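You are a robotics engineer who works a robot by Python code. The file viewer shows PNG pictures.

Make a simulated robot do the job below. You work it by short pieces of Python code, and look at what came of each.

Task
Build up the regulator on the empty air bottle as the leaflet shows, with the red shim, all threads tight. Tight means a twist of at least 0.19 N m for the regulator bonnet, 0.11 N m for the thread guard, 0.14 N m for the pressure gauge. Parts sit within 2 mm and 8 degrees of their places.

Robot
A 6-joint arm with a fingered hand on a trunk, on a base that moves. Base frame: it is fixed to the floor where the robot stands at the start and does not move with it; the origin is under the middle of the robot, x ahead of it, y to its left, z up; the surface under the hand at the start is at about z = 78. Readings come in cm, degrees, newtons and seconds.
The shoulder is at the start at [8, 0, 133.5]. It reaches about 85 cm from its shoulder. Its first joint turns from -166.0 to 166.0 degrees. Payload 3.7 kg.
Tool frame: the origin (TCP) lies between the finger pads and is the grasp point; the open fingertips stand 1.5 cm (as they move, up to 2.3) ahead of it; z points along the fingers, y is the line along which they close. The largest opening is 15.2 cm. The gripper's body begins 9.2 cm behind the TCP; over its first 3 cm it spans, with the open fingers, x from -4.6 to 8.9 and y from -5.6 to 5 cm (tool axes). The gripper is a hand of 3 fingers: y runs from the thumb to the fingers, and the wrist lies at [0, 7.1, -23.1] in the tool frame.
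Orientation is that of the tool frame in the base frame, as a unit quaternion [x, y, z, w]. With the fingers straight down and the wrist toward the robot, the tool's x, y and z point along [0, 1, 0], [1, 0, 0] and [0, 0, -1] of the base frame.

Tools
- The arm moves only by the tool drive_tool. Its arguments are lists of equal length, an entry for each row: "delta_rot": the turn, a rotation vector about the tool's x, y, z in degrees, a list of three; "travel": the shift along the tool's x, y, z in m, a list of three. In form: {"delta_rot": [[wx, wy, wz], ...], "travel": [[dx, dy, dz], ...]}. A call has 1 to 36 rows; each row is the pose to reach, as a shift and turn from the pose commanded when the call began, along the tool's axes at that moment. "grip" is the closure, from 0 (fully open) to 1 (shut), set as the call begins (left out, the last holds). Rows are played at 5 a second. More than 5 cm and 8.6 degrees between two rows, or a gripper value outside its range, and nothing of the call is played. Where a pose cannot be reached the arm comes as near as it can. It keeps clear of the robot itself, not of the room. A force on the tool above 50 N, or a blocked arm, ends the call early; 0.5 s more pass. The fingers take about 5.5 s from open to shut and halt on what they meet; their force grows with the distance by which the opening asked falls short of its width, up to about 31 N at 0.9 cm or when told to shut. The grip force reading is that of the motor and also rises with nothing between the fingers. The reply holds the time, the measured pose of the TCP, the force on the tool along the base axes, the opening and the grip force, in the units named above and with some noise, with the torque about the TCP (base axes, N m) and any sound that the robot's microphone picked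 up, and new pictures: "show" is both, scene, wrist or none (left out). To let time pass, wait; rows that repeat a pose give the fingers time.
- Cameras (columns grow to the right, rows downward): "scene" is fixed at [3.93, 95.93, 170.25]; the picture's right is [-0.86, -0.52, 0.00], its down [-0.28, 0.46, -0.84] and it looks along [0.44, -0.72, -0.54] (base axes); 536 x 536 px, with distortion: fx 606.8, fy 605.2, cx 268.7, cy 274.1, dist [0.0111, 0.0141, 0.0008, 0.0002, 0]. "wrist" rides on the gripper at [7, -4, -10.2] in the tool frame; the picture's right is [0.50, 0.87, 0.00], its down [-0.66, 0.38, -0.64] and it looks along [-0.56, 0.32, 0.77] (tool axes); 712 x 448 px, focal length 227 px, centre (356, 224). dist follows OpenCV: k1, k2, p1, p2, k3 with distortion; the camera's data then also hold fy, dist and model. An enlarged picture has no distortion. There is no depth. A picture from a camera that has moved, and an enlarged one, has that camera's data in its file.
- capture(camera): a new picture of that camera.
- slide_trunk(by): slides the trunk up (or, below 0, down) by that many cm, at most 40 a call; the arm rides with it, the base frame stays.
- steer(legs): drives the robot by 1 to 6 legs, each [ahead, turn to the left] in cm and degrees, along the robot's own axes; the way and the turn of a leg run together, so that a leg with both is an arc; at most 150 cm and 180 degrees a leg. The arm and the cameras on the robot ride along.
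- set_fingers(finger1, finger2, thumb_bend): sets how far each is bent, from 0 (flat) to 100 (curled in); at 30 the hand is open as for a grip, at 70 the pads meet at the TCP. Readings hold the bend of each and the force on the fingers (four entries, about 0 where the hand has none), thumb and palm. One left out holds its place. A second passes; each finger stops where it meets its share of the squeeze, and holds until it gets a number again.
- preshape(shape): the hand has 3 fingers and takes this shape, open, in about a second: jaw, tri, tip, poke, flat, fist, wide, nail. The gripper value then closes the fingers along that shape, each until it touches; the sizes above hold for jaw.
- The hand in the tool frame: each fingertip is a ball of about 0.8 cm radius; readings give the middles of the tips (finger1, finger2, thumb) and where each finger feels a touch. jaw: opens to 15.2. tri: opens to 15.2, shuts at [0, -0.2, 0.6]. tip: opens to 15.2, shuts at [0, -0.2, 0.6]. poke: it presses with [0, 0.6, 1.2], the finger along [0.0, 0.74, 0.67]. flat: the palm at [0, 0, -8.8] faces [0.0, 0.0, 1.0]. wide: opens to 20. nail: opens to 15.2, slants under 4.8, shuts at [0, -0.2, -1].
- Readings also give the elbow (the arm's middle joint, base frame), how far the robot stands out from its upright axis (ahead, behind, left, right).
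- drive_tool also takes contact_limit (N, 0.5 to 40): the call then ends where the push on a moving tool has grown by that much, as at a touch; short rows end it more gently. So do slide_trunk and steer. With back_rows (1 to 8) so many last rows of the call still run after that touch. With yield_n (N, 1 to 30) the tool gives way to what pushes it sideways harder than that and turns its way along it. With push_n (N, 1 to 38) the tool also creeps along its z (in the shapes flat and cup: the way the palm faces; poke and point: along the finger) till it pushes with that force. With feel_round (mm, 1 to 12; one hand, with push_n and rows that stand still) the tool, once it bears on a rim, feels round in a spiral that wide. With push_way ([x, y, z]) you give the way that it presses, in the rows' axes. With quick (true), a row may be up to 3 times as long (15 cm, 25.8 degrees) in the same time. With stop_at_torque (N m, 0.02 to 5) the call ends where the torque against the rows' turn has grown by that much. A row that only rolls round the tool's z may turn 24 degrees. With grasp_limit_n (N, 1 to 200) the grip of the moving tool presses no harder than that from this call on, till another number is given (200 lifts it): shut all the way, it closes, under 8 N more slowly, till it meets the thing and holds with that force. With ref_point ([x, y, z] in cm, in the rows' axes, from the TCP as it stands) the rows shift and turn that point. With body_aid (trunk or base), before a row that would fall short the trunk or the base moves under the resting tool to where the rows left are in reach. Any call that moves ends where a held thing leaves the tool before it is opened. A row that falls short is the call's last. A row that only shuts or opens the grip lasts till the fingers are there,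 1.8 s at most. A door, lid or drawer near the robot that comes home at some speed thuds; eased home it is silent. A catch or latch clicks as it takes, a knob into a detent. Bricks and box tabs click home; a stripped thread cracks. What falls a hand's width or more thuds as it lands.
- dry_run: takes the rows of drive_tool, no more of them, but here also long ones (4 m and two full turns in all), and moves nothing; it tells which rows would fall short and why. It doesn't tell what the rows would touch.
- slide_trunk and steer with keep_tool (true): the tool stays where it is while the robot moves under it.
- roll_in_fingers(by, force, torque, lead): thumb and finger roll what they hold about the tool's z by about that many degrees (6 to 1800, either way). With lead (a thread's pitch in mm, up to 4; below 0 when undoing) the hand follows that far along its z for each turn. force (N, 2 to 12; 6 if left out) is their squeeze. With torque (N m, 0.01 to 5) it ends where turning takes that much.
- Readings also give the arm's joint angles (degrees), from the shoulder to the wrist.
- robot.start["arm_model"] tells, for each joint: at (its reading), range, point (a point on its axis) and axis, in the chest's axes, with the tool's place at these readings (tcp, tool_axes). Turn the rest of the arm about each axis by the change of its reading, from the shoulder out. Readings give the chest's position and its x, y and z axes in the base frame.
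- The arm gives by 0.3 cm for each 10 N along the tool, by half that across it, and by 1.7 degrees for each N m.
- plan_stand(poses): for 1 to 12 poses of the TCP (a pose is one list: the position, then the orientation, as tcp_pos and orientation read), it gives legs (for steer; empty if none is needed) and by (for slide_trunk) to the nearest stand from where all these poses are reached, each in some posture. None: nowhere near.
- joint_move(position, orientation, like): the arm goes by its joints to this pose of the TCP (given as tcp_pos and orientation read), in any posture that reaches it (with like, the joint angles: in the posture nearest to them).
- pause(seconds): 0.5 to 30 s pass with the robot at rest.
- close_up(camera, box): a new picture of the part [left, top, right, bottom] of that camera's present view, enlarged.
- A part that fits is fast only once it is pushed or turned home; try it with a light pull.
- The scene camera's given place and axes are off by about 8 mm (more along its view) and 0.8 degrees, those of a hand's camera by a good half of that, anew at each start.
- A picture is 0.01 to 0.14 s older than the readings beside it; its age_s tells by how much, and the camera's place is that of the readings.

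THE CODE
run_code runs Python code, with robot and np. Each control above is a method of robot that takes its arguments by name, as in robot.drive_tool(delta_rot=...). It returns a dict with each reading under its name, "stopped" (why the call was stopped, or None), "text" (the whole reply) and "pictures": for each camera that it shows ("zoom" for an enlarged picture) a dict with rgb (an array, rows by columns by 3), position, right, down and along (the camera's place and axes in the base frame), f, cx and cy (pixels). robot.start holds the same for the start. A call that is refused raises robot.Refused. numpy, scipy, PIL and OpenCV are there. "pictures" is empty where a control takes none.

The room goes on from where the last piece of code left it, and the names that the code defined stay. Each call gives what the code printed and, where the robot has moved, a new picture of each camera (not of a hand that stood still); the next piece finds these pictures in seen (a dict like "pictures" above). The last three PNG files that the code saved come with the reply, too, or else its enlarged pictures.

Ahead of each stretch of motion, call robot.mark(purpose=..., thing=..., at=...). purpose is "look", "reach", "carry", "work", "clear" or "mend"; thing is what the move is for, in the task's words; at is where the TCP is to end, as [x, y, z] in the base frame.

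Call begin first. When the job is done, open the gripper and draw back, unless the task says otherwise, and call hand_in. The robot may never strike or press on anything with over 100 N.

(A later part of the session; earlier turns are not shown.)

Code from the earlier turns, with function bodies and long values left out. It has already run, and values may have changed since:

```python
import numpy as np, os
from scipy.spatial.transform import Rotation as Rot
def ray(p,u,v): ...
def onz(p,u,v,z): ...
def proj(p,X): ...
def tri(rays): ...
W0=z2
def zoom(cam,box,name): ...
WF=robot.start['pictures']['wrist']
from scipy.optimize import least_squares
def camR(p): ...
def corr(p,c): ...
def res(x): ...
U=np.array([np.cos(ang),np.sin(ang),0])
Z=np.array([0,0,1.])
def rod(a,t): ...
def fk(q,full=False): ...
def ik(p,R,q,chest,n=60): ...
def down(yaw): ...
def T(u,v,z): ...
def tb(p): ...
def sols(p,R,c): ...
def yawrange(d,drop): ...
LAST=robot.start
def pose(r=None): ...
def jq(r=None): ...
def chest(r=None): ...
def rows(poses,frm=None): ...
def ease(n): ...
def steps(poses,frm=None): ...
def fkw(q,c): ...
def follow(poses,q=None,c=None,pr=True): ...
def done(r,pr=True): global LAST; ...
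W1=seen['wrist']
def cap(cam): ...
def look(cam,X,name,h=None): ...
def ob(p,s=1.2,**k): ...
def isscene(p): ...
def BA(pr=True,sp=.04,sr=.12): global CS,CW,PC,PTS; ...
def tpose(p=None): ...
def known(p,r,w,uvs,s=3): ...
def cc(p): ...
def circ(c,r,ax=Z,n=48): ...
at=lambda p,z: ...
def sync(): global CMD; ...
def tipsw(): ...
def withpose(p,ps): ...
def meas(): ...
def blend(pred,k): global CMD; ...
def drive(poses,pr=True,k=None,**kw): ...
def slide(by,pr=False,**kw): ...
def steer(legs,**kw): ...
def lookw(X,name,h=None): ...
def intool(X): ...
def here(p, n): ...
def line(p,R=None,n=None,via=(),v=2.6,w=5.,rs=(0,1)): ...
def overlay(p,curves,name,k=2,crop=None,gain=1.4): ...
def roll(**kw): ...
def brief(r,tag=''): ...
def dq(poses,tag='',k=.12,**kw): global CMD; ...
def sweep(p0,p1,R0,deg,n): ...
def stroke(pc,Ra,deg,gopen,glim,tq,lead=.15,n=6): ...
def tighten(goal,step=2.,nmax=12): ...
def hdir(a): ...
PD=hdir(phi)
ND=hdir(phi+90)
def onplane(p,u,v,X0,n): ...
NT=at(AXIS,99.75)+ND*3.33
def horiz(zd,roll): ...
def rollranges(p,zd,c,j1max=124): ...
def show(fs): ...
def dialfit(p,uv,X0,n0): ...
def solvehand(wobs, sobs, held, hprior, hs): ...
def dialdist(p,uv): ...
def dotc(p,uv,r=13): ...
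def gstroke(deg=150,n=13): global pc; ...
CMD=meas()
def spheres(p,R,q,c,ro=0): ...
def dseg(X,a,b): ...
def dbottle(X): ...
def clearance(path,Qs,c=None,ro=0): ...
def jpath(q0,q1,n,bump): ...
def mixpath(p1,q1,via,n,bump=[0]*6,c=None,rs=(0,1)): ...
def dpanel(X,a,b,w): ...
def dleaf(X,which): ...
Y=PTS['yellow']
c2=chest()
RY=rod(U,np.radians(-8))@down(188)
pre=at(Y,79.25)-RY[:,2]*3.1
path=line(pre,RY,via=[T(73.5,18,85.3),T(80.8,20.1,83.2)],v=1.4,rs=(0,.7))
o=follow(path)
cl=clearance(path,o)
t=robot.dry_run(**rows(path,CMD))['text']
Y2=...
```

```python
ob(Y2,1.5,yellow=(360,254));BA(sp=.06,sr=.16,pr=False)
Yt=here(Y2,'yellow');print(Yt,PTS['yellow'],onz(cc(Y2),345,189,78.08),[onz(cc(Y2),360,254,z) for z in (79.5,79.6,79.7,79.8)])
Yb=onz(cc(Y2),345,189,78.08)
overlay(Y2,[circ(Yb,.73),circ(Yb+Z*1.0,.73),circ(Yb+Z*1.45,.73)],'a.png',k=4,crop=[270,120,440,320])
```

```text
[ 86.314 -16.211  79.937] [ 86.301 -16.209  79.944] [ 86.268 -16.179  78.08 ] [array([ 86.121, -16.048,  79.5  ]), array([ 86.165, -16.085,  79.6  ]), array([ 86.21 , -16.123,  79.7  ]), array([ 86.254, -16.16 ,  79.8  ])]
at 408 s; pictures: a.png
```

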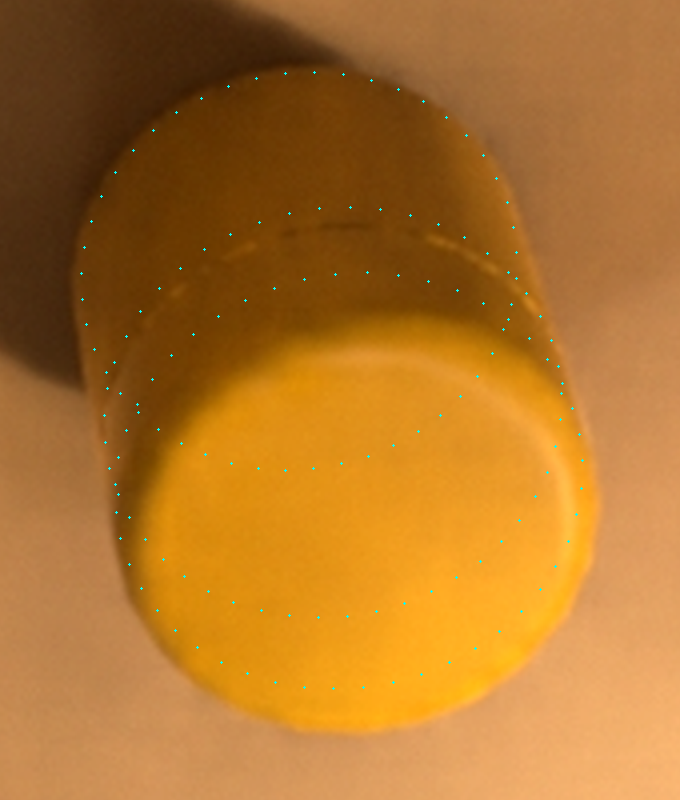

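```python
Yb=np.array([86.28,-16.19,78.08])
tgt=at(Yb,79.3)-RY[:,2]*.58
r=drive(line(tgt,RY,n=6),contact_limit=2.5,pr=False);brief(r)
Y4=lookw(Yb+Z,'b.png',38)
if not r['stopped']:
    drive([CMD]*3,grip=1.0,grasp_limit_n=7.5)
Y5=lookw(Yb+Z,'a.png',38)
cv=[circ(Yb,.75),circ(Yb+Z*1.18,.75),circ(Yb+Z*1.7,.75)]
overlay(Y4,cv,'b.png',k=3,crop=[240,90,470,340]);overlay(Y5,cv,'c.png',k=3,crop=[240,90,470,340])
```

```text
est [ 86.31  -16.151  79.866] innov [-0.001 -0.144 -0.032] [ 0.086 -0.031  0.092]
stopped None
 t 410.1 F [0.7, -0.6, 0.3] T [-0.01, -0.03, 0.02] w 2.55 ff [0.1, 0.0, 0.1] |  []
t: 411.6
tcp_pos: [86.31, -16.26, 79.85]
orientation: [0.753, -0.654, 0.023, 0.065]
force: [0.8, -0.5, -0.5]
mean force: [0.03, 0.05, 0.16]
ft_torque: [0.01, 0.01, 0.07]
width: 0.99
grip_force: 7.6
shape: tip
bend: [68.0, 68.0, 67.0]
finger forces: [7.4, 7.1, 0.0, 0.1, 7.2, 0.0]
fingertips: [[1.07, 0.55, 0.79], [-1.11, 0.63, 0.61], [0.0, -1.37, 0.68]]
touch: [[0.59, 0.34, 0.72], [-0.67, 0.35, 0.47], [0.02, -0.82, 0.46]]
joint angles: [-1.3, 39.7, 0.0, 46.6, 12.4, -51.5, 147.3]
elbow: [55.86, -6.28, 108.44]
joints allow a turn about the tool's z of: [10.0, -30.0]
robot x, y, heading: [25.21, 3.06, -18.4]
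chest position: [24.85, 3.55, 132.42]
est [ 86.311 -16.165  79.863] innov [ 0.003 -0.057 -0.013] [ 0.076 -0.014  0.065]
stopped None
at 412 s; pictures: scene, wrist, a.png, b.png, c.png
```

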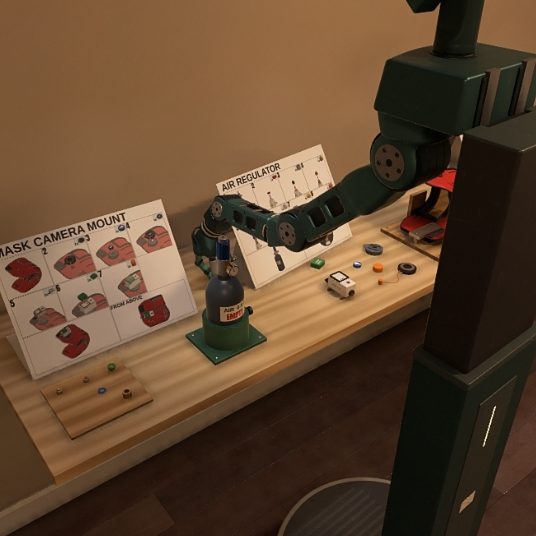

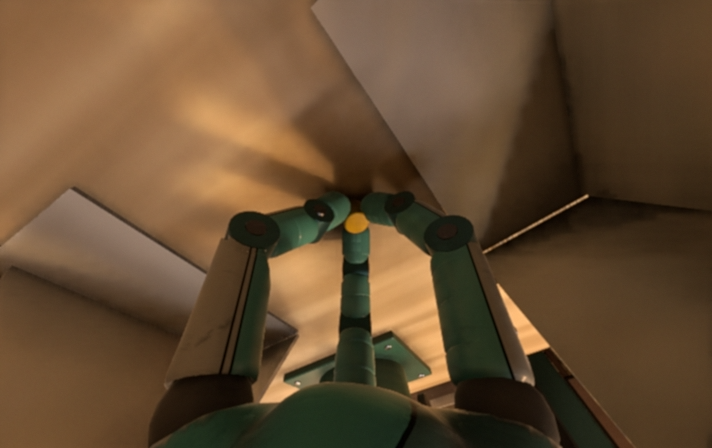

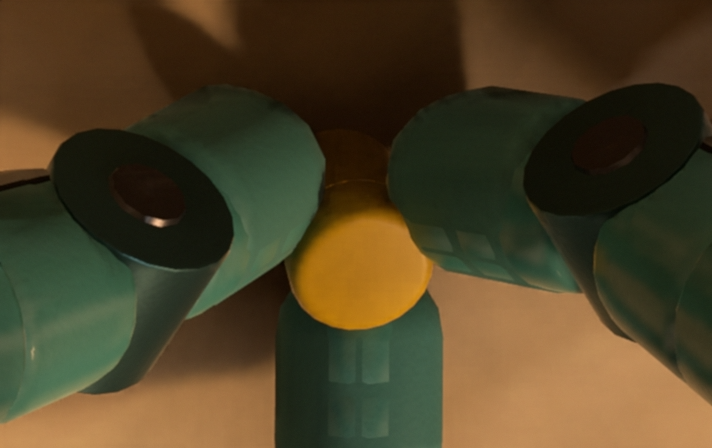

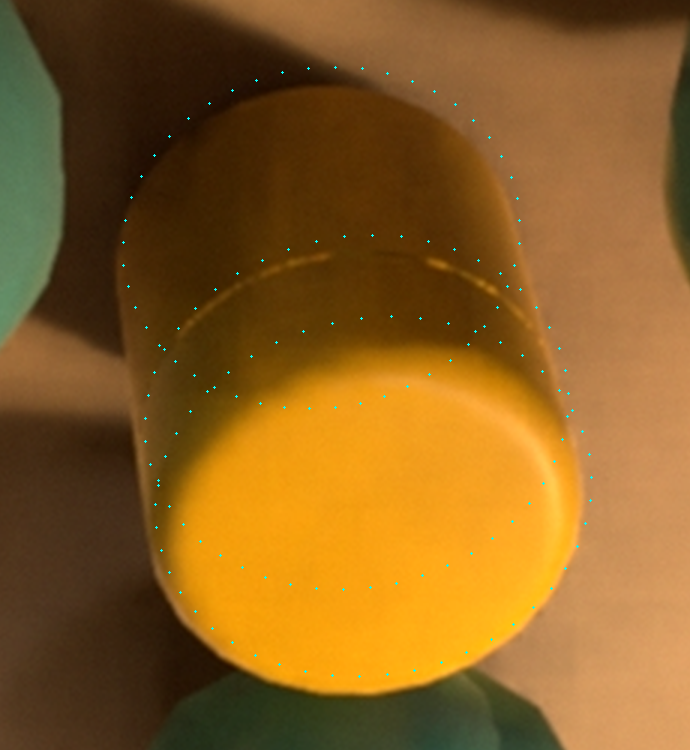

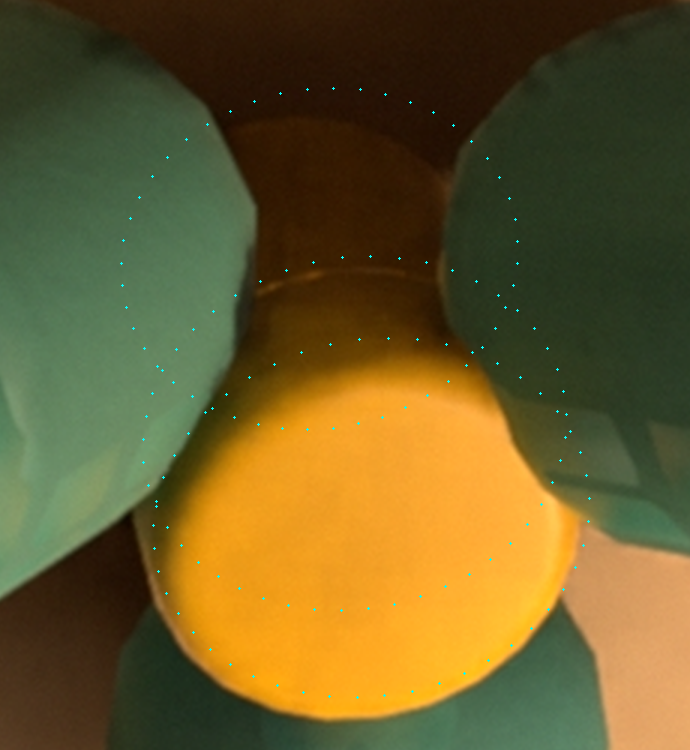

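```python
capax=CMD[1].T@-Z;capmouth=intool(Yb);print(capax,capmouth)
for h in (132.4,140,147):
    c=chest();c[2]=h;print(h)
    for rl in (-30,-53,-75,-100,-130):
        R=horiz(-ND,rl);out=[]
        for s0 in ([10,0,100,90,-60,90],[10,0,100,60,-80,0],[10,0,100,90,-80,-60],[10,0,100,-90,-60,90]):
            q,e=ik(NT+ND*3,R,s0,c)
            if e<.05 and not any(np.abs(q-o).max()<3 for o in out): out.append(q.round())
        print('  ',rl,out)
```

```text
[-0.12  -0.069  0.99 ] [-0.194 -0.09   1.77 ]
132.4
   -30 [array([  27.,    8.,  105.,   59., -103., -108.])]
   -53 [array([  28.,    4.,  106.,   66.,  -90., -129.])]
   -75 [array([  29.,    1.,  103.,   77.,  -80., -152.])]
   -100 []
   -130 [array([ 28.,   4.,  87., 115., -83., 144.])]
140
   -30 [array([  27.,    6.,   90.,   56.,  -94., -122.])]
   -53 [array([  28.,    3.,   90.,   67.,  -83., -144.])]
   -75 [array([  29.,    2.,   86.,   81.,  -77., -168.])]
   -100 [array([ 29.,   3.,  78.,  99., -78., 162.])]
   -130 [array([ 28.,   8.,  64., 116., -91., 128.])]
147
   -30 [array([  27.,    8.,   72.,   56.,  -85., -136.])]
   -53 [array([  28.,    6.,   71.,   69.,  -77., -159.])]
   -75 []
   -100 [array([ 29.,   9.,  53., 102., -81., 143.])]
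   -130 [array([  28.,   26.,   13.,  111., -104.,   97.])]
at 412 s; pictures: none, as the robot has not moved
```

```python
def align(R,ax_tool,ax_world):
    a=R@ax_tool;v=np.cross(a,ax_world);s=np.linalg.norm(v);return (rod(v/s,np.arctan2(s,a@ax_world)) if s>1e-9 else np.eye(3))@R
save=CMD
p_=CMD[0]
path1=line(T(69,15,88),RY,via=[p_-RY[:,2]*2.3,T(81.5,20.1,83.4),T(74,18.2,85.5)],v=1.5);o1=follow(path1);print(steps(path1,CMD),clearance(path1,o1,ro=-.7).min(0))
for rl in (-135,-150,-162):
    RN=align(horiz(-ND,rl),capax,-ND);pn=NT+ND*1.1-RN@capmouth
    CMD=path1[-1]
    path2=line(pn,RN,via=[T(64.5,18.5,97.5)],n=24,rs=(0,.9));o2=follow(path2,o1[-1,:6]);print(rl,steps(path2,CMD),clearance(path2,o2,ro=-.7).min(0))
CMD=save
```

```text
jmin [ -5.1  10.4  48.3   7.8 -89.1 147.8   0. ] jmax [  0.5  39.6 113.8  12.1 -53.1 156.    0. ] end [  0.5  10.4 113.8  10.6 -89.1 153.5   0. ]
(np.float64(1.8903002517511458), np.float64(0.004479065475085736)) [3.157 0.841 1.642 3.01 ]
jmin [  1.8   2.7  91.   12.9 -93.  142.    0. ] jmax [ 34.1  10.2 120.  110.1 -82.8 153.8   0. ] end [ 28.6   2.7  93.6 109.9 -82.8 142.3   0. ]
-135 (np.float64(0.8610202974963677), np.float64(5.576074202542787)) [ 1.227  8.586  7.972 13.253]
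jmin [  1.8   3.9  86.4  13.1 -91.6 126.2   0. ] jmax [ 34.7  10.  121.2 117.6 -88.7 153.1   0. ] end [ 28.1   3.9  89.1 117.5 -88.7 126.4   0. ]
-150 (np.float64(0.8611959190730705), np.float64(5.75357071916247)) [ 1.227  8.58   8.013 13.259]
jmin [  1.8   4.   82.5  13.1 -97.5 114.4   0. ] jmax [ 35.1   9.9 122.1 122.2 -89.3 152.9   0. ] end [ 27.5   5.3  85.1 122.2 -94.7 114.4   0. ]
-162 (np.float64(0.861305654372374), np.float64(5.971639602570809)) [ 1.227  8.575  8.047 13.263]
at 412 s; pictures: none, as the robot has not moved
```

```python
path1=line(T(69,15.5,88),RY,via=[p_-RY[:,2]*2.3,T(81.5,20.1,83.4),T(74,18.2,85.5)],n=16)
RN=align(horiz(-ND,-158),capax,-ND);pn=NT+ND*1.0-RN@capmouth
CMD=path1[-1];path2=line(pn,RN,via=[T(64.5,18.5,97.5)],n=20,rs=(0,.92));CMD=save
path=path1+path2;o=follow(path);print(steps(path,CMD),clearance(path,o,ro=-.7).min(0))
t=robot.dry_run(**rows(path,CMD))['text'];print(t)
if t.startswith('every'):
    robot.mark(purpose='carry',thing='yellow fill nipple cap',at=(pn-ND*2.1).tolist())
    drive(path,k=.8)
    Z1=lookw(CMD[0]-ND*1.8,'a.png',38);Z2=look('scene',NT+ND*.8,'b.png',18)
```

```text
jmin [ -5.1   4.1  48.5   7.8 -94.6 118.3   0. ] jmax [ 34.8  39.6 122.2 120.8 -53.2 156.    0. ] end [ 27.6   4.7  86.6 120.8 -92.5 118.3   0. ]
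(np.float64(1.9302064562899903), np.float64(6.9114227638854375)) [1.146 0.889 1.642 3.084]
every row is in reach
fingertips at the last pose, as now bent (base frame): [[68.8, -2.4, 98.7], [66.9, -1.5, 99.5], [68.6, -2.1, 101.0]]
t: 419.3
tcp_pos: [67.74, -2.55, 99.77]
orientation: [0.68, -0.307, 0.031, -0.665]
force: [-0.1, -0.4, 0.1]
ft_torque: [-0.01, 0.0, 0.0]
width: 1.04
grip_force: 7.9
shape: tip
bend: [68.0, 68.0, 67.0]
finger forces: [7.0, 7.7, 0.0, 0.1, 7.2, 0.1]
fingertips: [[1.14, 0.61, 0.58], [-1.08, 0.54, 0.58], [0.0, -1.37, 0.68]]
touch: [[0.61, 0.26, 0.63], [-0.58, 0.29, 0.44], [0.04, -0.83, 0.48]]
joint angles: [27.6, 4.3, 0.0, 87.3, 120.6, -92.2, 118.2]
elbow: [36.62, -3.4, 98.58]
joints allow a turn about the tool's z of: [50.0, -30.0]
robot x, y, heading: [25.21, 3.06, -18.4]
chest position: [24.86, 3.55, 132.42]
est [67.781 -2.546 99.763] innov [-0.07   0.008 -0.032] [-0.192 -0.002 -0.318]
stopped None
at 419 s; pictures: scene, wrist, a.png, b.png
```

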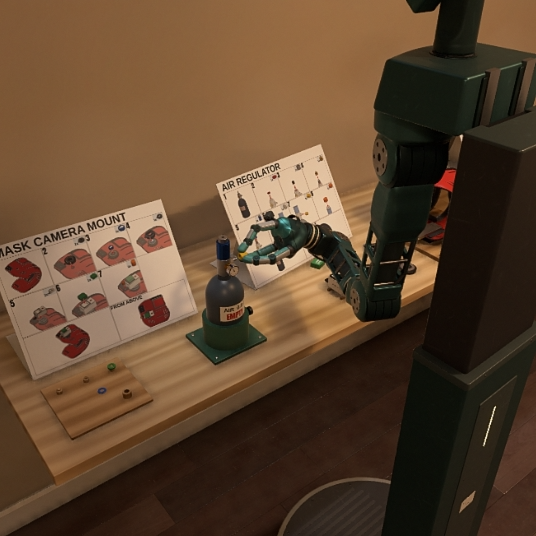

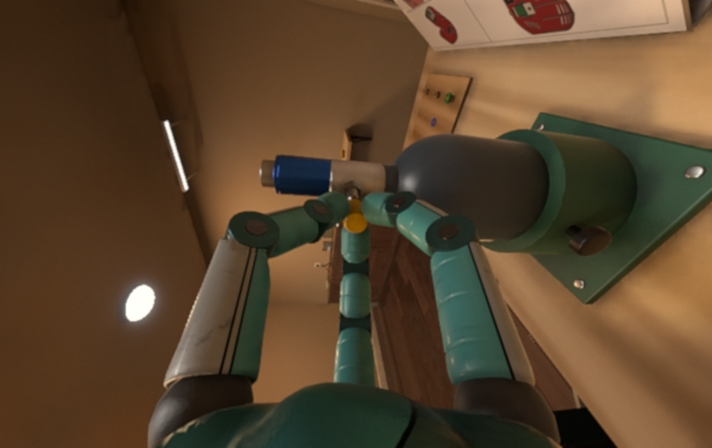

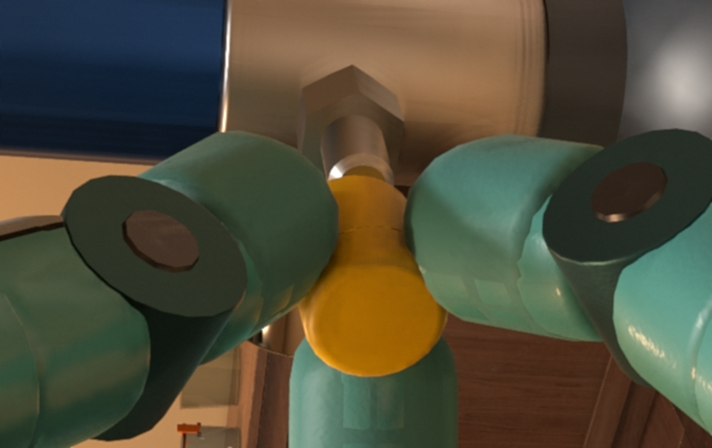

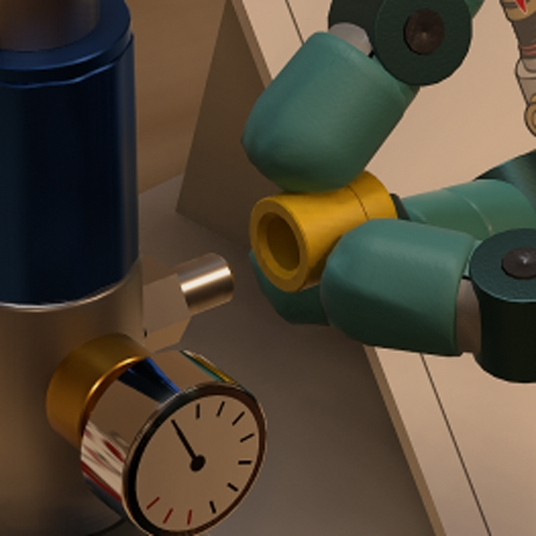

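```python
def capc(m,a): return [circ(m,.75,a),circ(m,.5,a),circ(m-a*1.18,.75,a),circ(m-a*1.7,.75,a)]
nipc=[circ(NT-ND*.09,.39,ND),circ(NT-ND*1.2,.39,ND)]
m=CMD[0]+CMD[1]@capmouth;a=CMD[1]@capax
overlay(Z1,capc(m,a)+nipc,'a.png',k=4,crop=[280,100,470,390]);overlay(Z2,capc(m,a)+nipc,'b.png',k=5,crop=[160,150,420,330],gain=1.8)
```

```text
at 419 s; pictures: a.png, b.png
```

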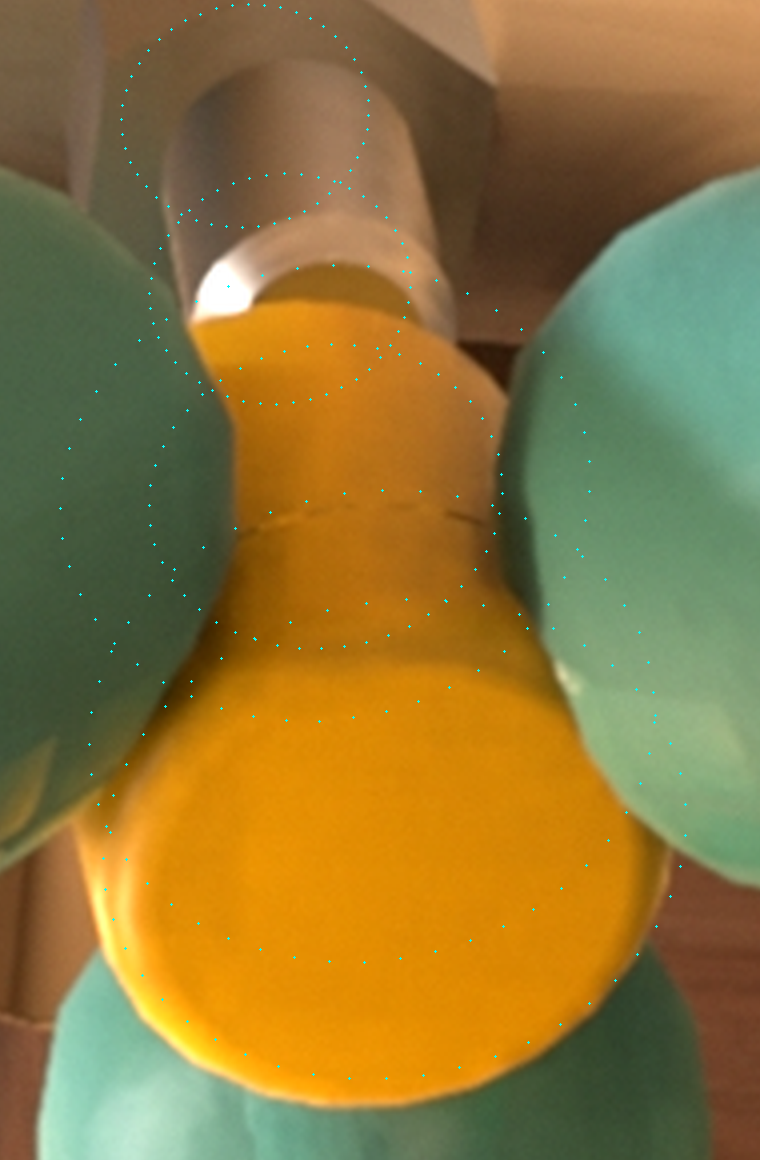

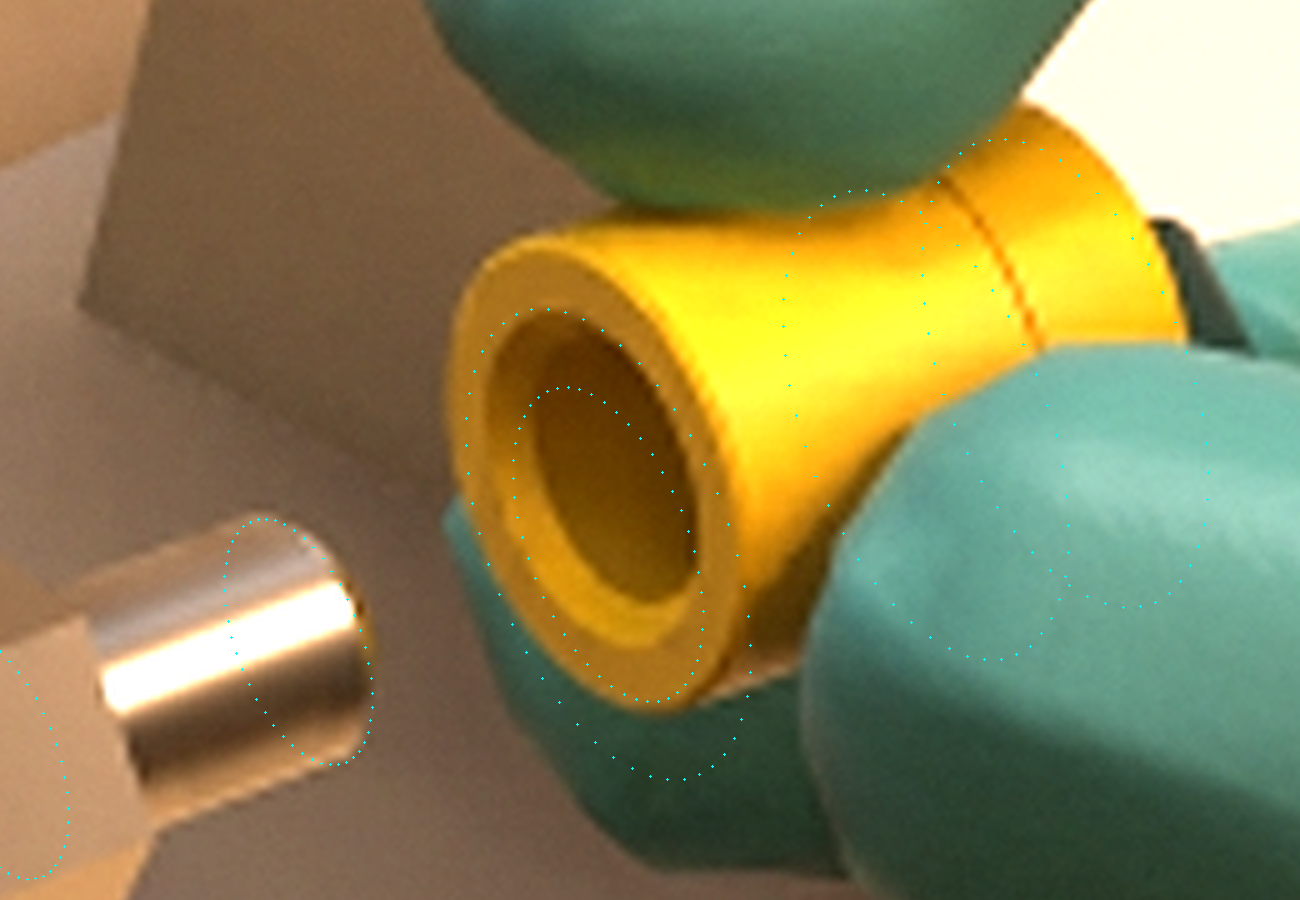

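```python
w=lambda L:np.array(L)/4+[280,100];sc=lambda L:np.array(L)/5+[160,150]
Wm=w([(200,322),(300,300),(400,316),(460,347),(505,393)]);Ws=w([(245,532),(300,514),(380,504),(480,521)]);Wt=w([(100,950),(160,1040),(260,1095),(360,1107),(480,1083),(590,1015),(660,910)])
Wn=w([(193,315),(220,260),(280,220),(335,212),(400,235),(440,275),(455,325)]);Wb=w([(163,180),(190,105),(240,70),(300,60),(370,85),(405,125)])
Sm=sc([(530,238),(470,275),(447,380),(470,520),(540,645),(600,697),(660,712),(720,670),(742,560),(715,420),(650,305),(590,253)]);Si=sc([(550,310),(500,340),(485,410),(505,515),(560,605),(635,647),(685,615),(700,540),(675,430),(620,345)])
Ss=sc([(945,180),(990,235),(1020,295),(1040,345)]);St=sc([(1030,103),(1090,140),(1145,215),(1185,330)])
def cres(q,pts,c_,r,n):
    out=[]
    for u,v in pts:
        o,d=ray(q,u,v);X=o+d*((c_-o)@n)/(d@n);e=X-c_;L=np.linalg.norm(e);e/=L;t=np.cross(n,e);k=np.cross(t,d);k/=np.linalg.norm(k);out.append((L-r)*abs(e@k))
    return np.array(out)/.015
def unpack(x):
    ps=(CMD[0]+x[:3],Rot.from_rotvec(np.radians(x[3:6])).as_matrix()@CMD[1]);at_=np.array([x[9],x[10],1.]);return ps,x[6:9],at_/np.linalg.norm(at_)
def f(x):
    ps,mt,at_=unpack(x);m=ps[0]+ps[1]@mt;a=ps[1]@at_;W=cc(withpose(Z1,ps));S=cc(Z2);ds,dt,ri=x[11:14]
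    return np.r_[x[:3]/.15,x[3:6]/.3,(mt-capmouth)/[.15,.15,.08],(ds-1.19)/.03,(dt-1.7)/.05,cres(W,Wm,m,.74,a),cres(W,Ws,m-a*ds,.75,a),cres(W,Wt,m-a*dt,.735,a),cres(W,Wn,NT-ND*.09,.39,ND),cres(W,Wb,NT-ND*1.2,.39,ND)/2,cres(S,Sm,m,.74,a),cres(S,Si,m,ri,a),cres(S,Ss,m-a*ds,.75,a),cres(S,St,m-a*dt,.735,a)]
s=least_squares(f,np.r_[np.zeros(6),capmouth,capax[:2],1.18,1.7,.54]);ps,mt,at_=unpack(s.x)
print(s.x,s.cost,len(s.fun));m=ps[0]+ps[1]@mt;a=ps[1]@at_
print('mouth-tip (toward robot, out, up)',(m-NT)@PD,(m-NT)@ND,(m-NT)[2],'axis',np.degrees([a@PD,a[2]]))
```

```text
[ 0.106  0.117  0.119  0.048  0.019 -0.065 -0.284 -0.192  1.65  -0.18
 -0.108  1.185  1.733  0.532] 13.619759952363074 70
mouth-tip (toward robot, out, up) 0.050449043387252354 0.9682064460442406 0.2330996185320373 axis [2.09  3.195]
at 419 s; pictures: none, as the robot has not moved
```

```python
CMD=ps;RN=align(ps[1],at_,-ND)
capp=lambda d:(NT+ND*d-RN@mt,RN)
path=line(*capp(.55),n=3)+[capp(d) for d in (.3,.1,-.1,-.3,-.5,-.7,-.9,-1.05,-1.2)]
drive(path,contact_limit=4)
print('mouth',(CMD[0]+CMD[1]@mt-NT)@np.array([PD,ND,Z]).T,'F',np.array(LAST['force'])@np.array([PD,ND,Z]).T)
Z3=lookw(CMD[0]-ND*1.8,'a.png',38);Z4=look('scene',NT+ND*.8,'b.png',18)
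```

```text
t: 422.6
tcp_pos: [68.52, -0.75, 99.62]
orientation: [0.691, -0.322, 0.043, -0.645]
force: [-0.7, -2.6, -0.4]
ft_torque: [0.0, -0.01, -0.02]
width: 1.08
grip_force: 7.8
shape: tip
bend: [68.0, 68.0, 67.0]
finger forces: [8.1, 7.7, 0.0, 0.1, 7.5, 0.1]
fingertips: [[1.14, 0.61, 0.58], [-1.08, 0.71, 0.54], [0.0, -1.37, 0.68]]
touch: [[0.56, 0.26, 0.56], [-0.66, 0.24, 0.53], [-0.02, -0.84, 0.53]]
joint angles: [24.7, 1.7, 0.0, 92.8, 117.6, -87.4, 117.4]
elbow: [35.76, -2.03, 98.39]
joints allow a turn about the tool's z of: [40.0, -40.0]
robot x, y, heading: [25.21, 3.06, -18.4]
chest position: [24.83, 3.31, 132.36]
stopped in row 12: the force on the tool changed by as much as was asked; the commanded pose now lies on the row's line, as far along as the tool got
est [68.547 -0.717 99.633] innov [-0.13  -0.303 -0.11 ] [-0.056 -0.184  0.161]
stopped stopped in row 12: the force on the tool changed by as much as was asked; the commanded pose now lies on the row's line, as far along as the tool got
mouth [ 0.013 -0.871 -0.109] F [-0.311  2.675 -0.4  ]
at 423 s; pictures: scene, wrist, a.png, b.png
```

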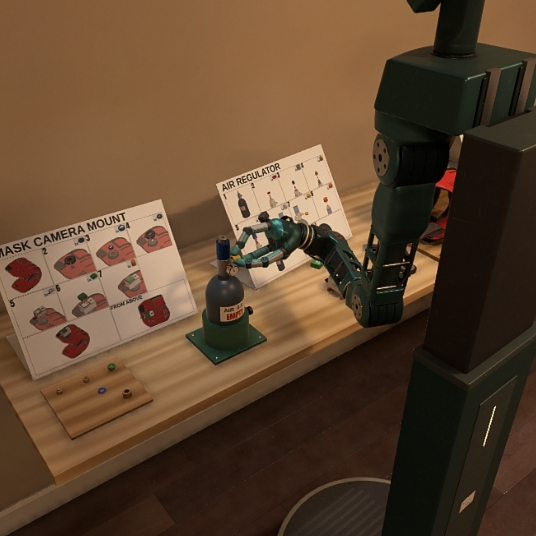

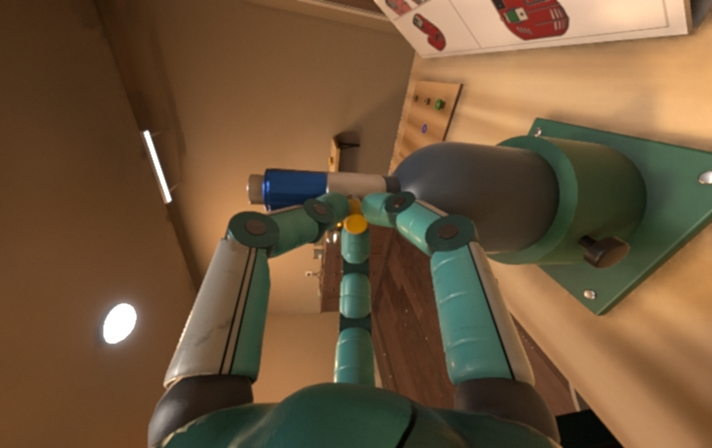

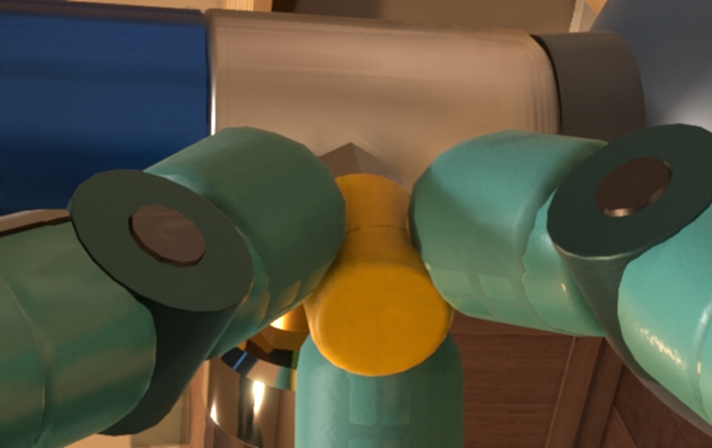

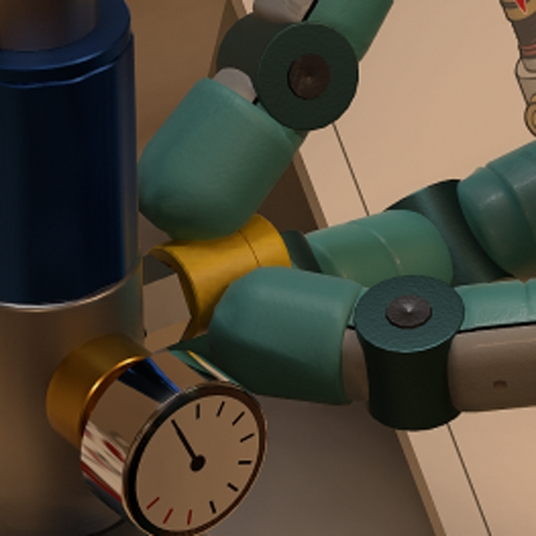

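```python
def capdepth(p,pts):
    s=least_squares(lambda d:cres(cc(p),pts,NT+ND*(d[0]+1.185),.75,ND),[-1.]);return s.x,s.fun
print(capdepth(Z4,[(241,230),(251,245),(259,265)]))
robot.mark(purpose='work',thing='yellow fill nipple cap',at=(CMD[0]-ND*.3).tolist())
CMD=(CMD[0]+Z*.06,RN);p_=CMD[0]
r=drive([(p_-ND*d,RN) for d in (0,.1,.2,.3,.4,.5,.6,.7,.8)],grip=1.0,grasp_limit_n=18,contact_limit=11)
print('mouth',(CMD[0]+CMD[1]@mt-NT)@np.array([PD,ND,Z]).T,'F',np.array(LAST['force'])@np.array([PD,ND,Z]).T)
Z5=lookw(CMD[0]-ND*1.8,'a.png',38);Z6=look('scene',NT+ND*.8,'b.png',18)
```

```text
(array([-0.941]), array([ 2.034, -0.016, -1.728]))
t: 425.2
tcp_pos: [68.68, -0.56, 99.63]
orientation: [0.691, -0.323, 0.044, -0.646]
force: [-1.4, -5.3, -0.2]
ft_torque: [0.01, -0.01, -0.05]
width: 1.1
grip_force: 18.9
shape: tip
bend: [68.0, 68.0, 67.0]
finger forces: [17.3, 18.0, 0.0, 0.0, 18.5, 0.0]
fingertips: [[1.04, 0.56, 0.55], [-1.13, 0.53, 0.44], [-0.02, -1.29, 0.47]]
touch: [[0.61, 0.27, 0.56], [-0.62, 0.41, 0.54], [-0.03, -0.84, 0.44]]
joint angles: [24.2, 1.4, 0.0, 92.9, 117.6, -87.0, 117.1]
elbow: [35.6, -2.02, 98.27]
joints allow a turn about the tool's z of: [50.0, -40.0]
robot x, y, heading: [25.21, 3.06, -18.4]
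chest position: [24.82, 3.28, 132.31]
heard: snap
stopped in row 9: the force on the tool changed by as much as was asked; the commanded pose now lies on the row's line, as far along as the tool got
est [68.677 -0.527 99.568] innov [-0.166 -0.553 -0.125] [-0.063 -0.145  0.153]
stopped stopped in row 9: the force on the tool changed by as much as was asked; the commanded pose now lies on the row's line, as far along as the tool got
mouth [-0.037 -1.095 -0.175] F [-0.659  5.442 -0.2  ]
at 425 s; pictures: scene, wrist, a.png, b.png
```

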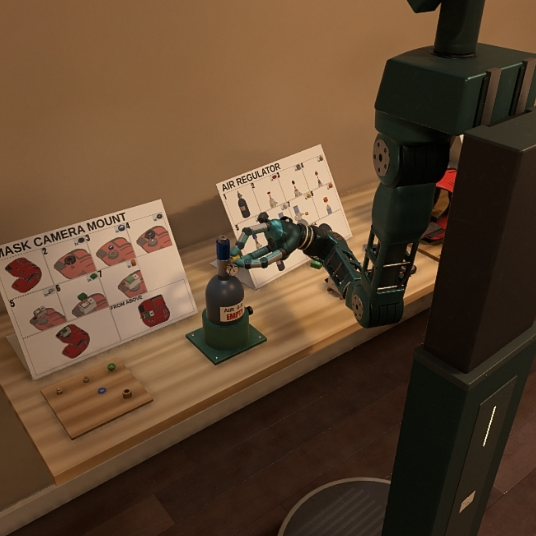

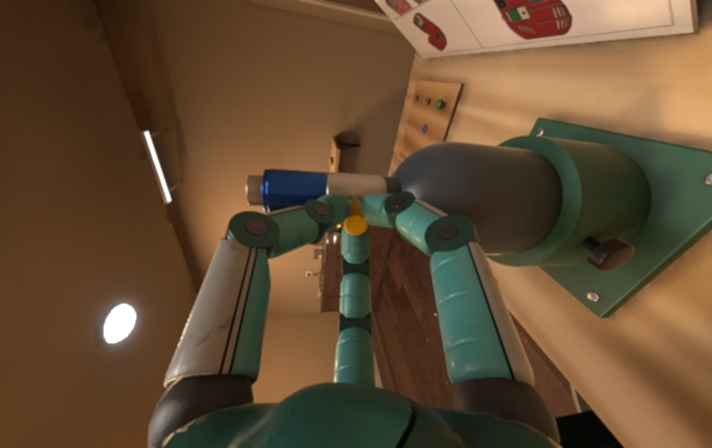

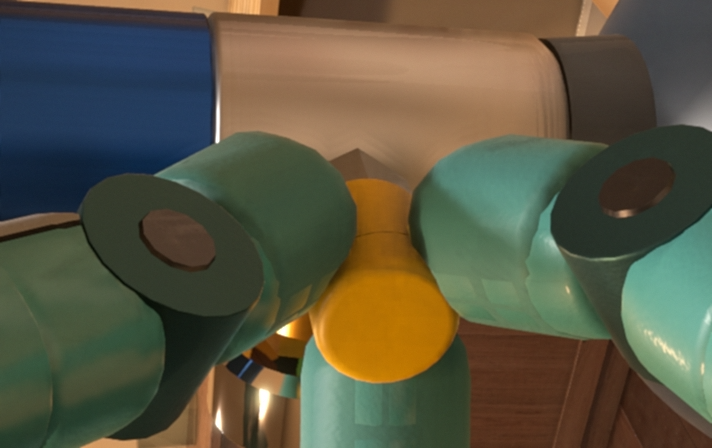

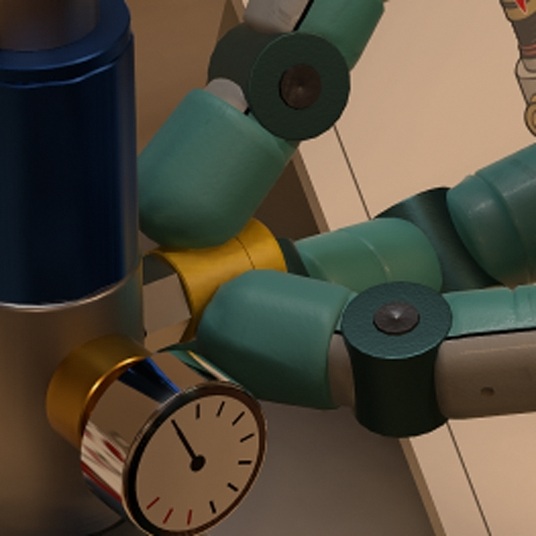

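```python
p_=CMD[0];RN=CMD[1]
r=dq([(p_+ND*d,RN) for d in (.17,.33,.33,.33)],'pull',k=0);print(np.array(r['mean force'])@ND)
Z7=look('scene',NT+ND*.8,'b.png',18)
```

```text
pull t 426.5 F [0.4, -0.65, -0.03] T [0.0, -0.03, -0.03] w 1.07 ff [16.8, 17.3, 18.2] |  []
0.45603746858760497
at 427 s; pictures: scene, wrist, b.png
```

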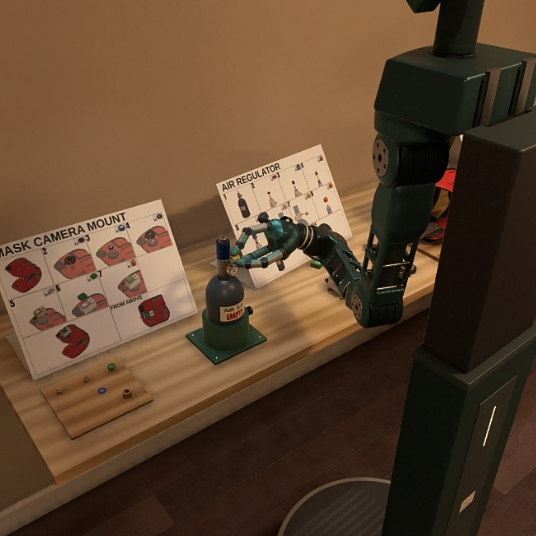

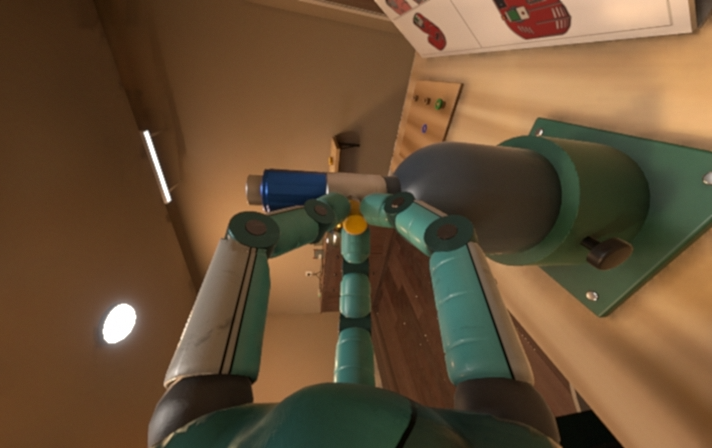

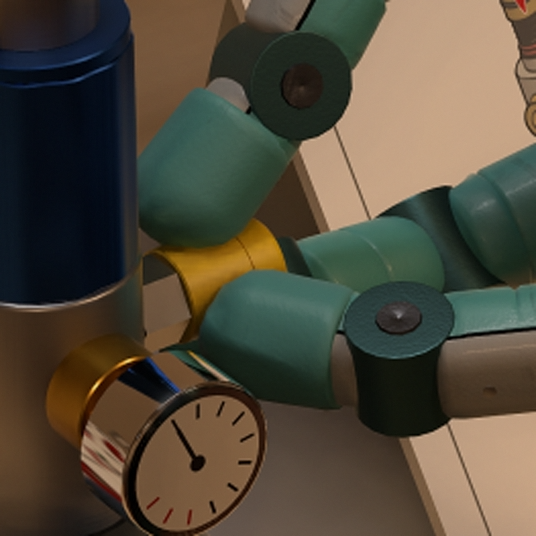

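```python
p_=CMD[0]
r=dq([(p_+ND*.15,RN)]*3,'pull',k=0);fp=np.array(r['mean force'])@ND;print(fp)
Z8=look('scene',NT+ND*.8,'c.png',18)
if fp<-1:
    robot.mark(purpose='clear',thing='yellow fill nipple cap',at=(p_+ND*4).tolist())
    drive([(p_+ND*d,RN) for d in (.05,.05,.05,.7,2,3.3,4)],grip=.76,k=.6,pr=False);brief(LAST)
Z9=lookw(NT,'a.png',42);Z10=look('scene',NT-ND*1,'b.png',16)
```

```text
pull t 427.6 F [0.3, 1.88, -2.33] T [-0.03, -0.01, -0.04] w 1.05 ff [16.8, 17.3, 15.9] |  []
-1.8576932616661743
est [67.124 -4.346 99.562] innov [ 0.079  0.34  -0.01 ] [ 0.013 -0.084 -0.058]
stopped None
 t 429.4 F [-0.1, 0.3, 0.7] T [-0.03, -0.03, -0.01] w 3.63 ff [0.0, 0.1, 0.0] |  []
at 429 s; pictures: scene, wrist, c.png, a.png, b.png
```

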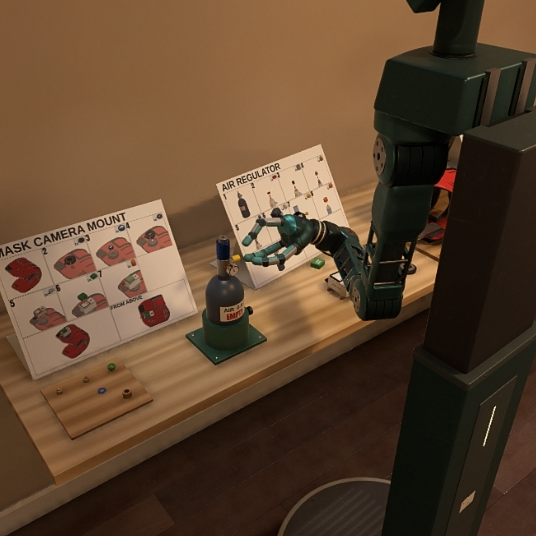

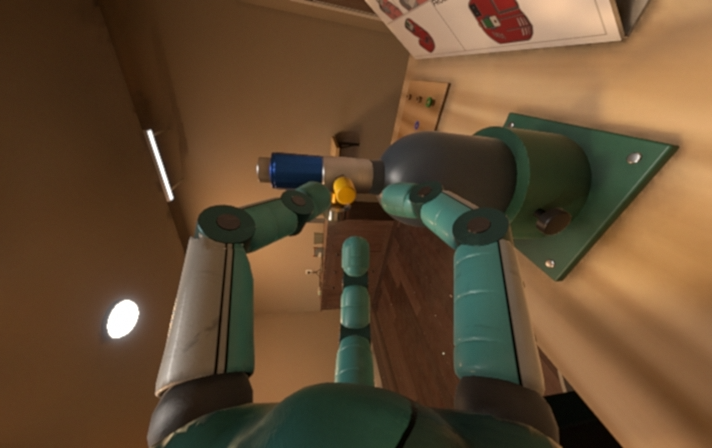

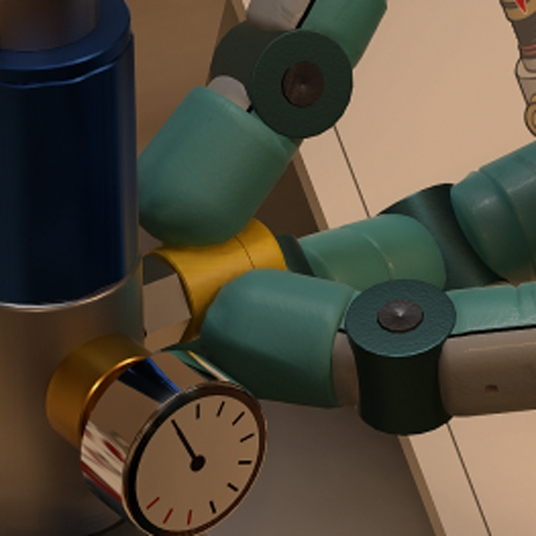

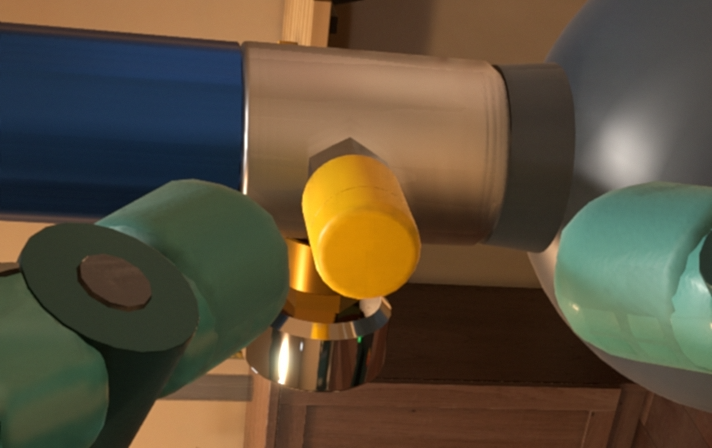

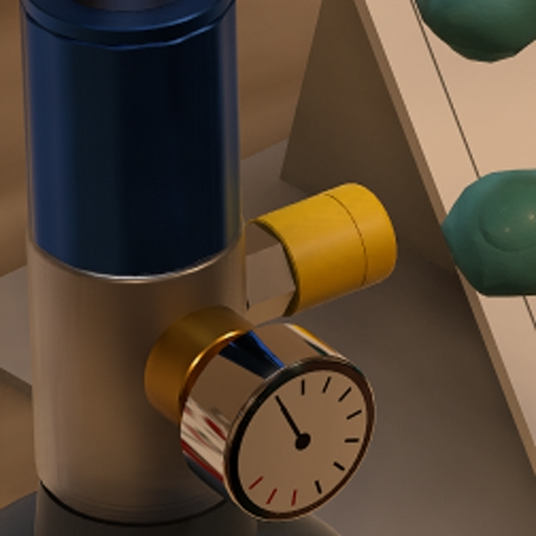

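```python
G=PTS['guard'];print(G,tb(G))
for n,X in dict(disc=onz(cc(W0),190,308,79.1),knob=PTS['bluek'],grey=onz(cc(W0),306,396,79),ocap=PTS['ocap'],board=onz(cc(WF),298,290,78.5),mask=onz(cc(W1),260,180,84)).items():
    d=X-G;print(n,tb(X),np.hypot(*d[:2]).round(1),np.degrees(np.arctan2(d[1],d[0])).round()%360)
a=look('scene',G,'a.png',40)
path=line(at(G,82.4),down(168),via=[T(63,2,96),T(64,-18.5,88.5)],n=26,rs=(0,.85));o=follow(path);cl=clearance(path,o,ro=.3);print(steps(path,CMD),cl.min(0))
print(np.array([tb(p+R@np.array([0,7.1,-23.1])) for p,R in path])[::3].round(0))
follow([(at(G,79.5),down(168))],o[-1,:6])
print(robot.dry_run(**rows(path,CMD))['text'])
```

```text
[ 51.041 -45.588  79.496] [ 64.402 -23.148  79.496]
disc [ 59.554 -30.008  79.1  ] 8.4 213.0
knob [ 69.4   -19.894  78.927] 6.0 11.0
grey [ 72.786 -30.157  79.   ] 10.9 298.0
ocap [ 58.911 -18.521  79.495] 7.2 118.0
board [ 80.652 -40.854  78.5  ] 24.0 291.0
mask [ 65.79  -40.303  84.   ] 17.2 253.0
jmin [  32.9    4.5   69.4   34.2 -104.3  116.7    0. ] jmax [ 57.4  30.2 103.6 116.7 -81.  139.4   0. ] end [ 56.8  30.2  69.4  35.6 -81.  116.7   0. ]
(np.float64(2.622427012106845), np.float64(5.593152906700192)) [ 3.67   2.75  11.713 19.145]
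[[ 58.  -3.  97.]
 [ 56.  -7. 100.]
 [ 54. -11. 104.]
 [ 52. -14. 107.]
 [ 52. -17. 111.]
 [ 53. -19. 113.]
 [ 56. -20. 112.]
 [ 57. -22. 110.]
 [ 57. -24. 106.]]
jmin [ 56.8  30.3  62.8  36.4 -75.9 112.8   0. ] jmax [ 56.8  30.3  62.8  36.4 -75.9 112.8   0. ] end [ 56.8  30.3  62.8  36.4 -75.9 112.8   0. ]
every row is in reach
fingertips at the last pose, as now bent (base frame): [[49.2, -47.5, 81.9], [50.1, -43.0, 81.9], [53.5, -46.1, 81.9]]
at 429 s; pictures: scene, wrist, a.png
```

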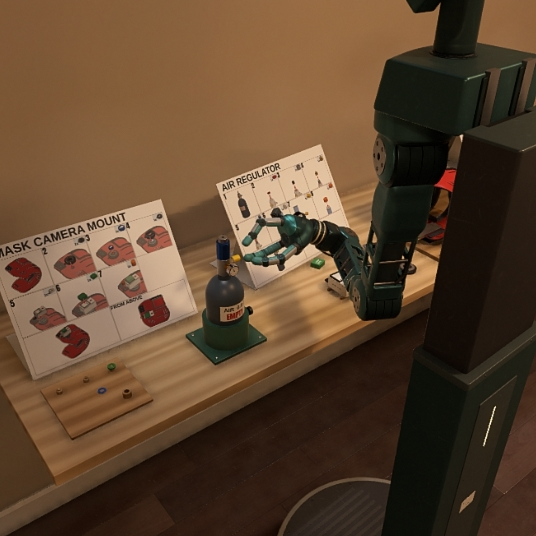

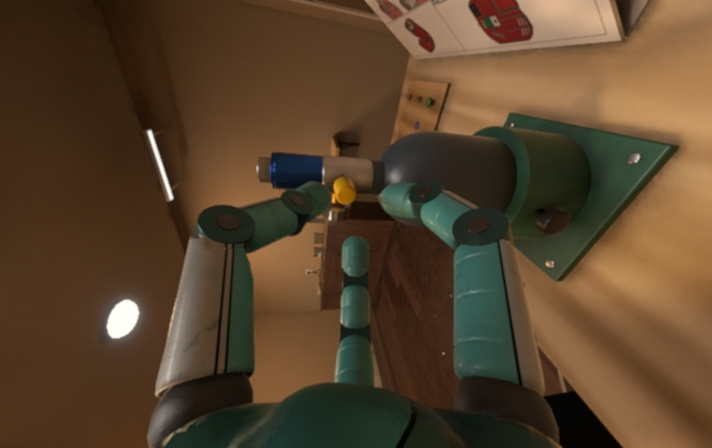

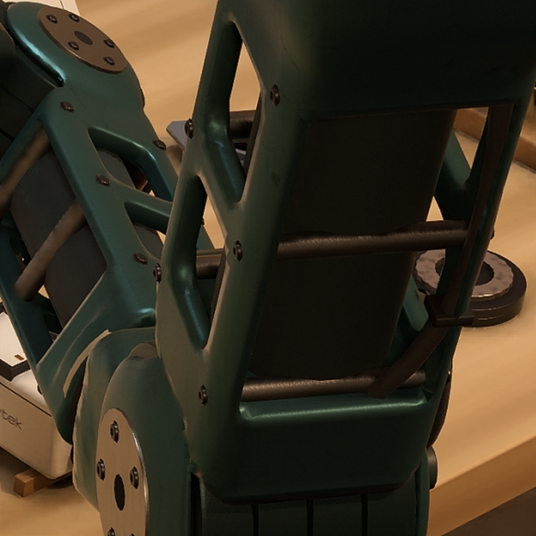

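```python
robot.mark(purpose='reach',thing='thread guard',at=at(G,79.6).tolist())
path=line(at(G,82.4),down(160),via=[T(63,2,96),T(64,-18.5,88.5)],n=26,rs=(0,.85));o=follow(path)
if robot.dry_run(**rows(path,CMD))['text'].startswith('every'):
    drive(path,grip=.75,k=.7)
    T1=lookw(G-Z*.5,'a.png',42);T2=look('scene',G,'b.png',20)
```

```text
jmin [  32.9    4.3   72.3   30.5 -101.5  121.6    0. ] jmax [ 57.6  28.5 106.  116.7 -77.3 142.2   0. ] end [ 56.2  28.5  72.3  32.6 -77.3 124.6   0. ]
t: 435.1
tcp_pos: [51.1, -45.54, 82.36]
orientation: [-0.574, 0.819, 0.001, -0.002]
force: [-0.8, 0.5, 0.4]
ft_torque: [-0.02, -0.03, 0.0]
width: 3.73
grip_force: 0.1
shape: tip
bend: [60.0, 60.0, 60.0]
finger forces: [0.0, 0.0, 0.0, 0.1, 0.0, 0.1]
fingertips: [[2.4, 1.36, 0.62], [-2.29, 1.35, 0.49], [0.01, -2.7, 0.58]]
joint angles: [55.8, 28.4, 0.0, 72.4, 32.2, -77.3, 124.8]
elbow: [37.87, -17.64, 104.12]
joints allow a turn about the tool's z of: [40.0, -70.0]
robot x, y, heading: [25.21, 3.06, -18.4]
chest position: [24.91, 3.51, 132.31]
est [ 51.074 -45.535  82.395] innov [ 0.047  0.077 -0.007] [ 0.118  0.359 -0.026]
stopped None
at 435 s; pictures: scene, wrist, a.png, b.png
```

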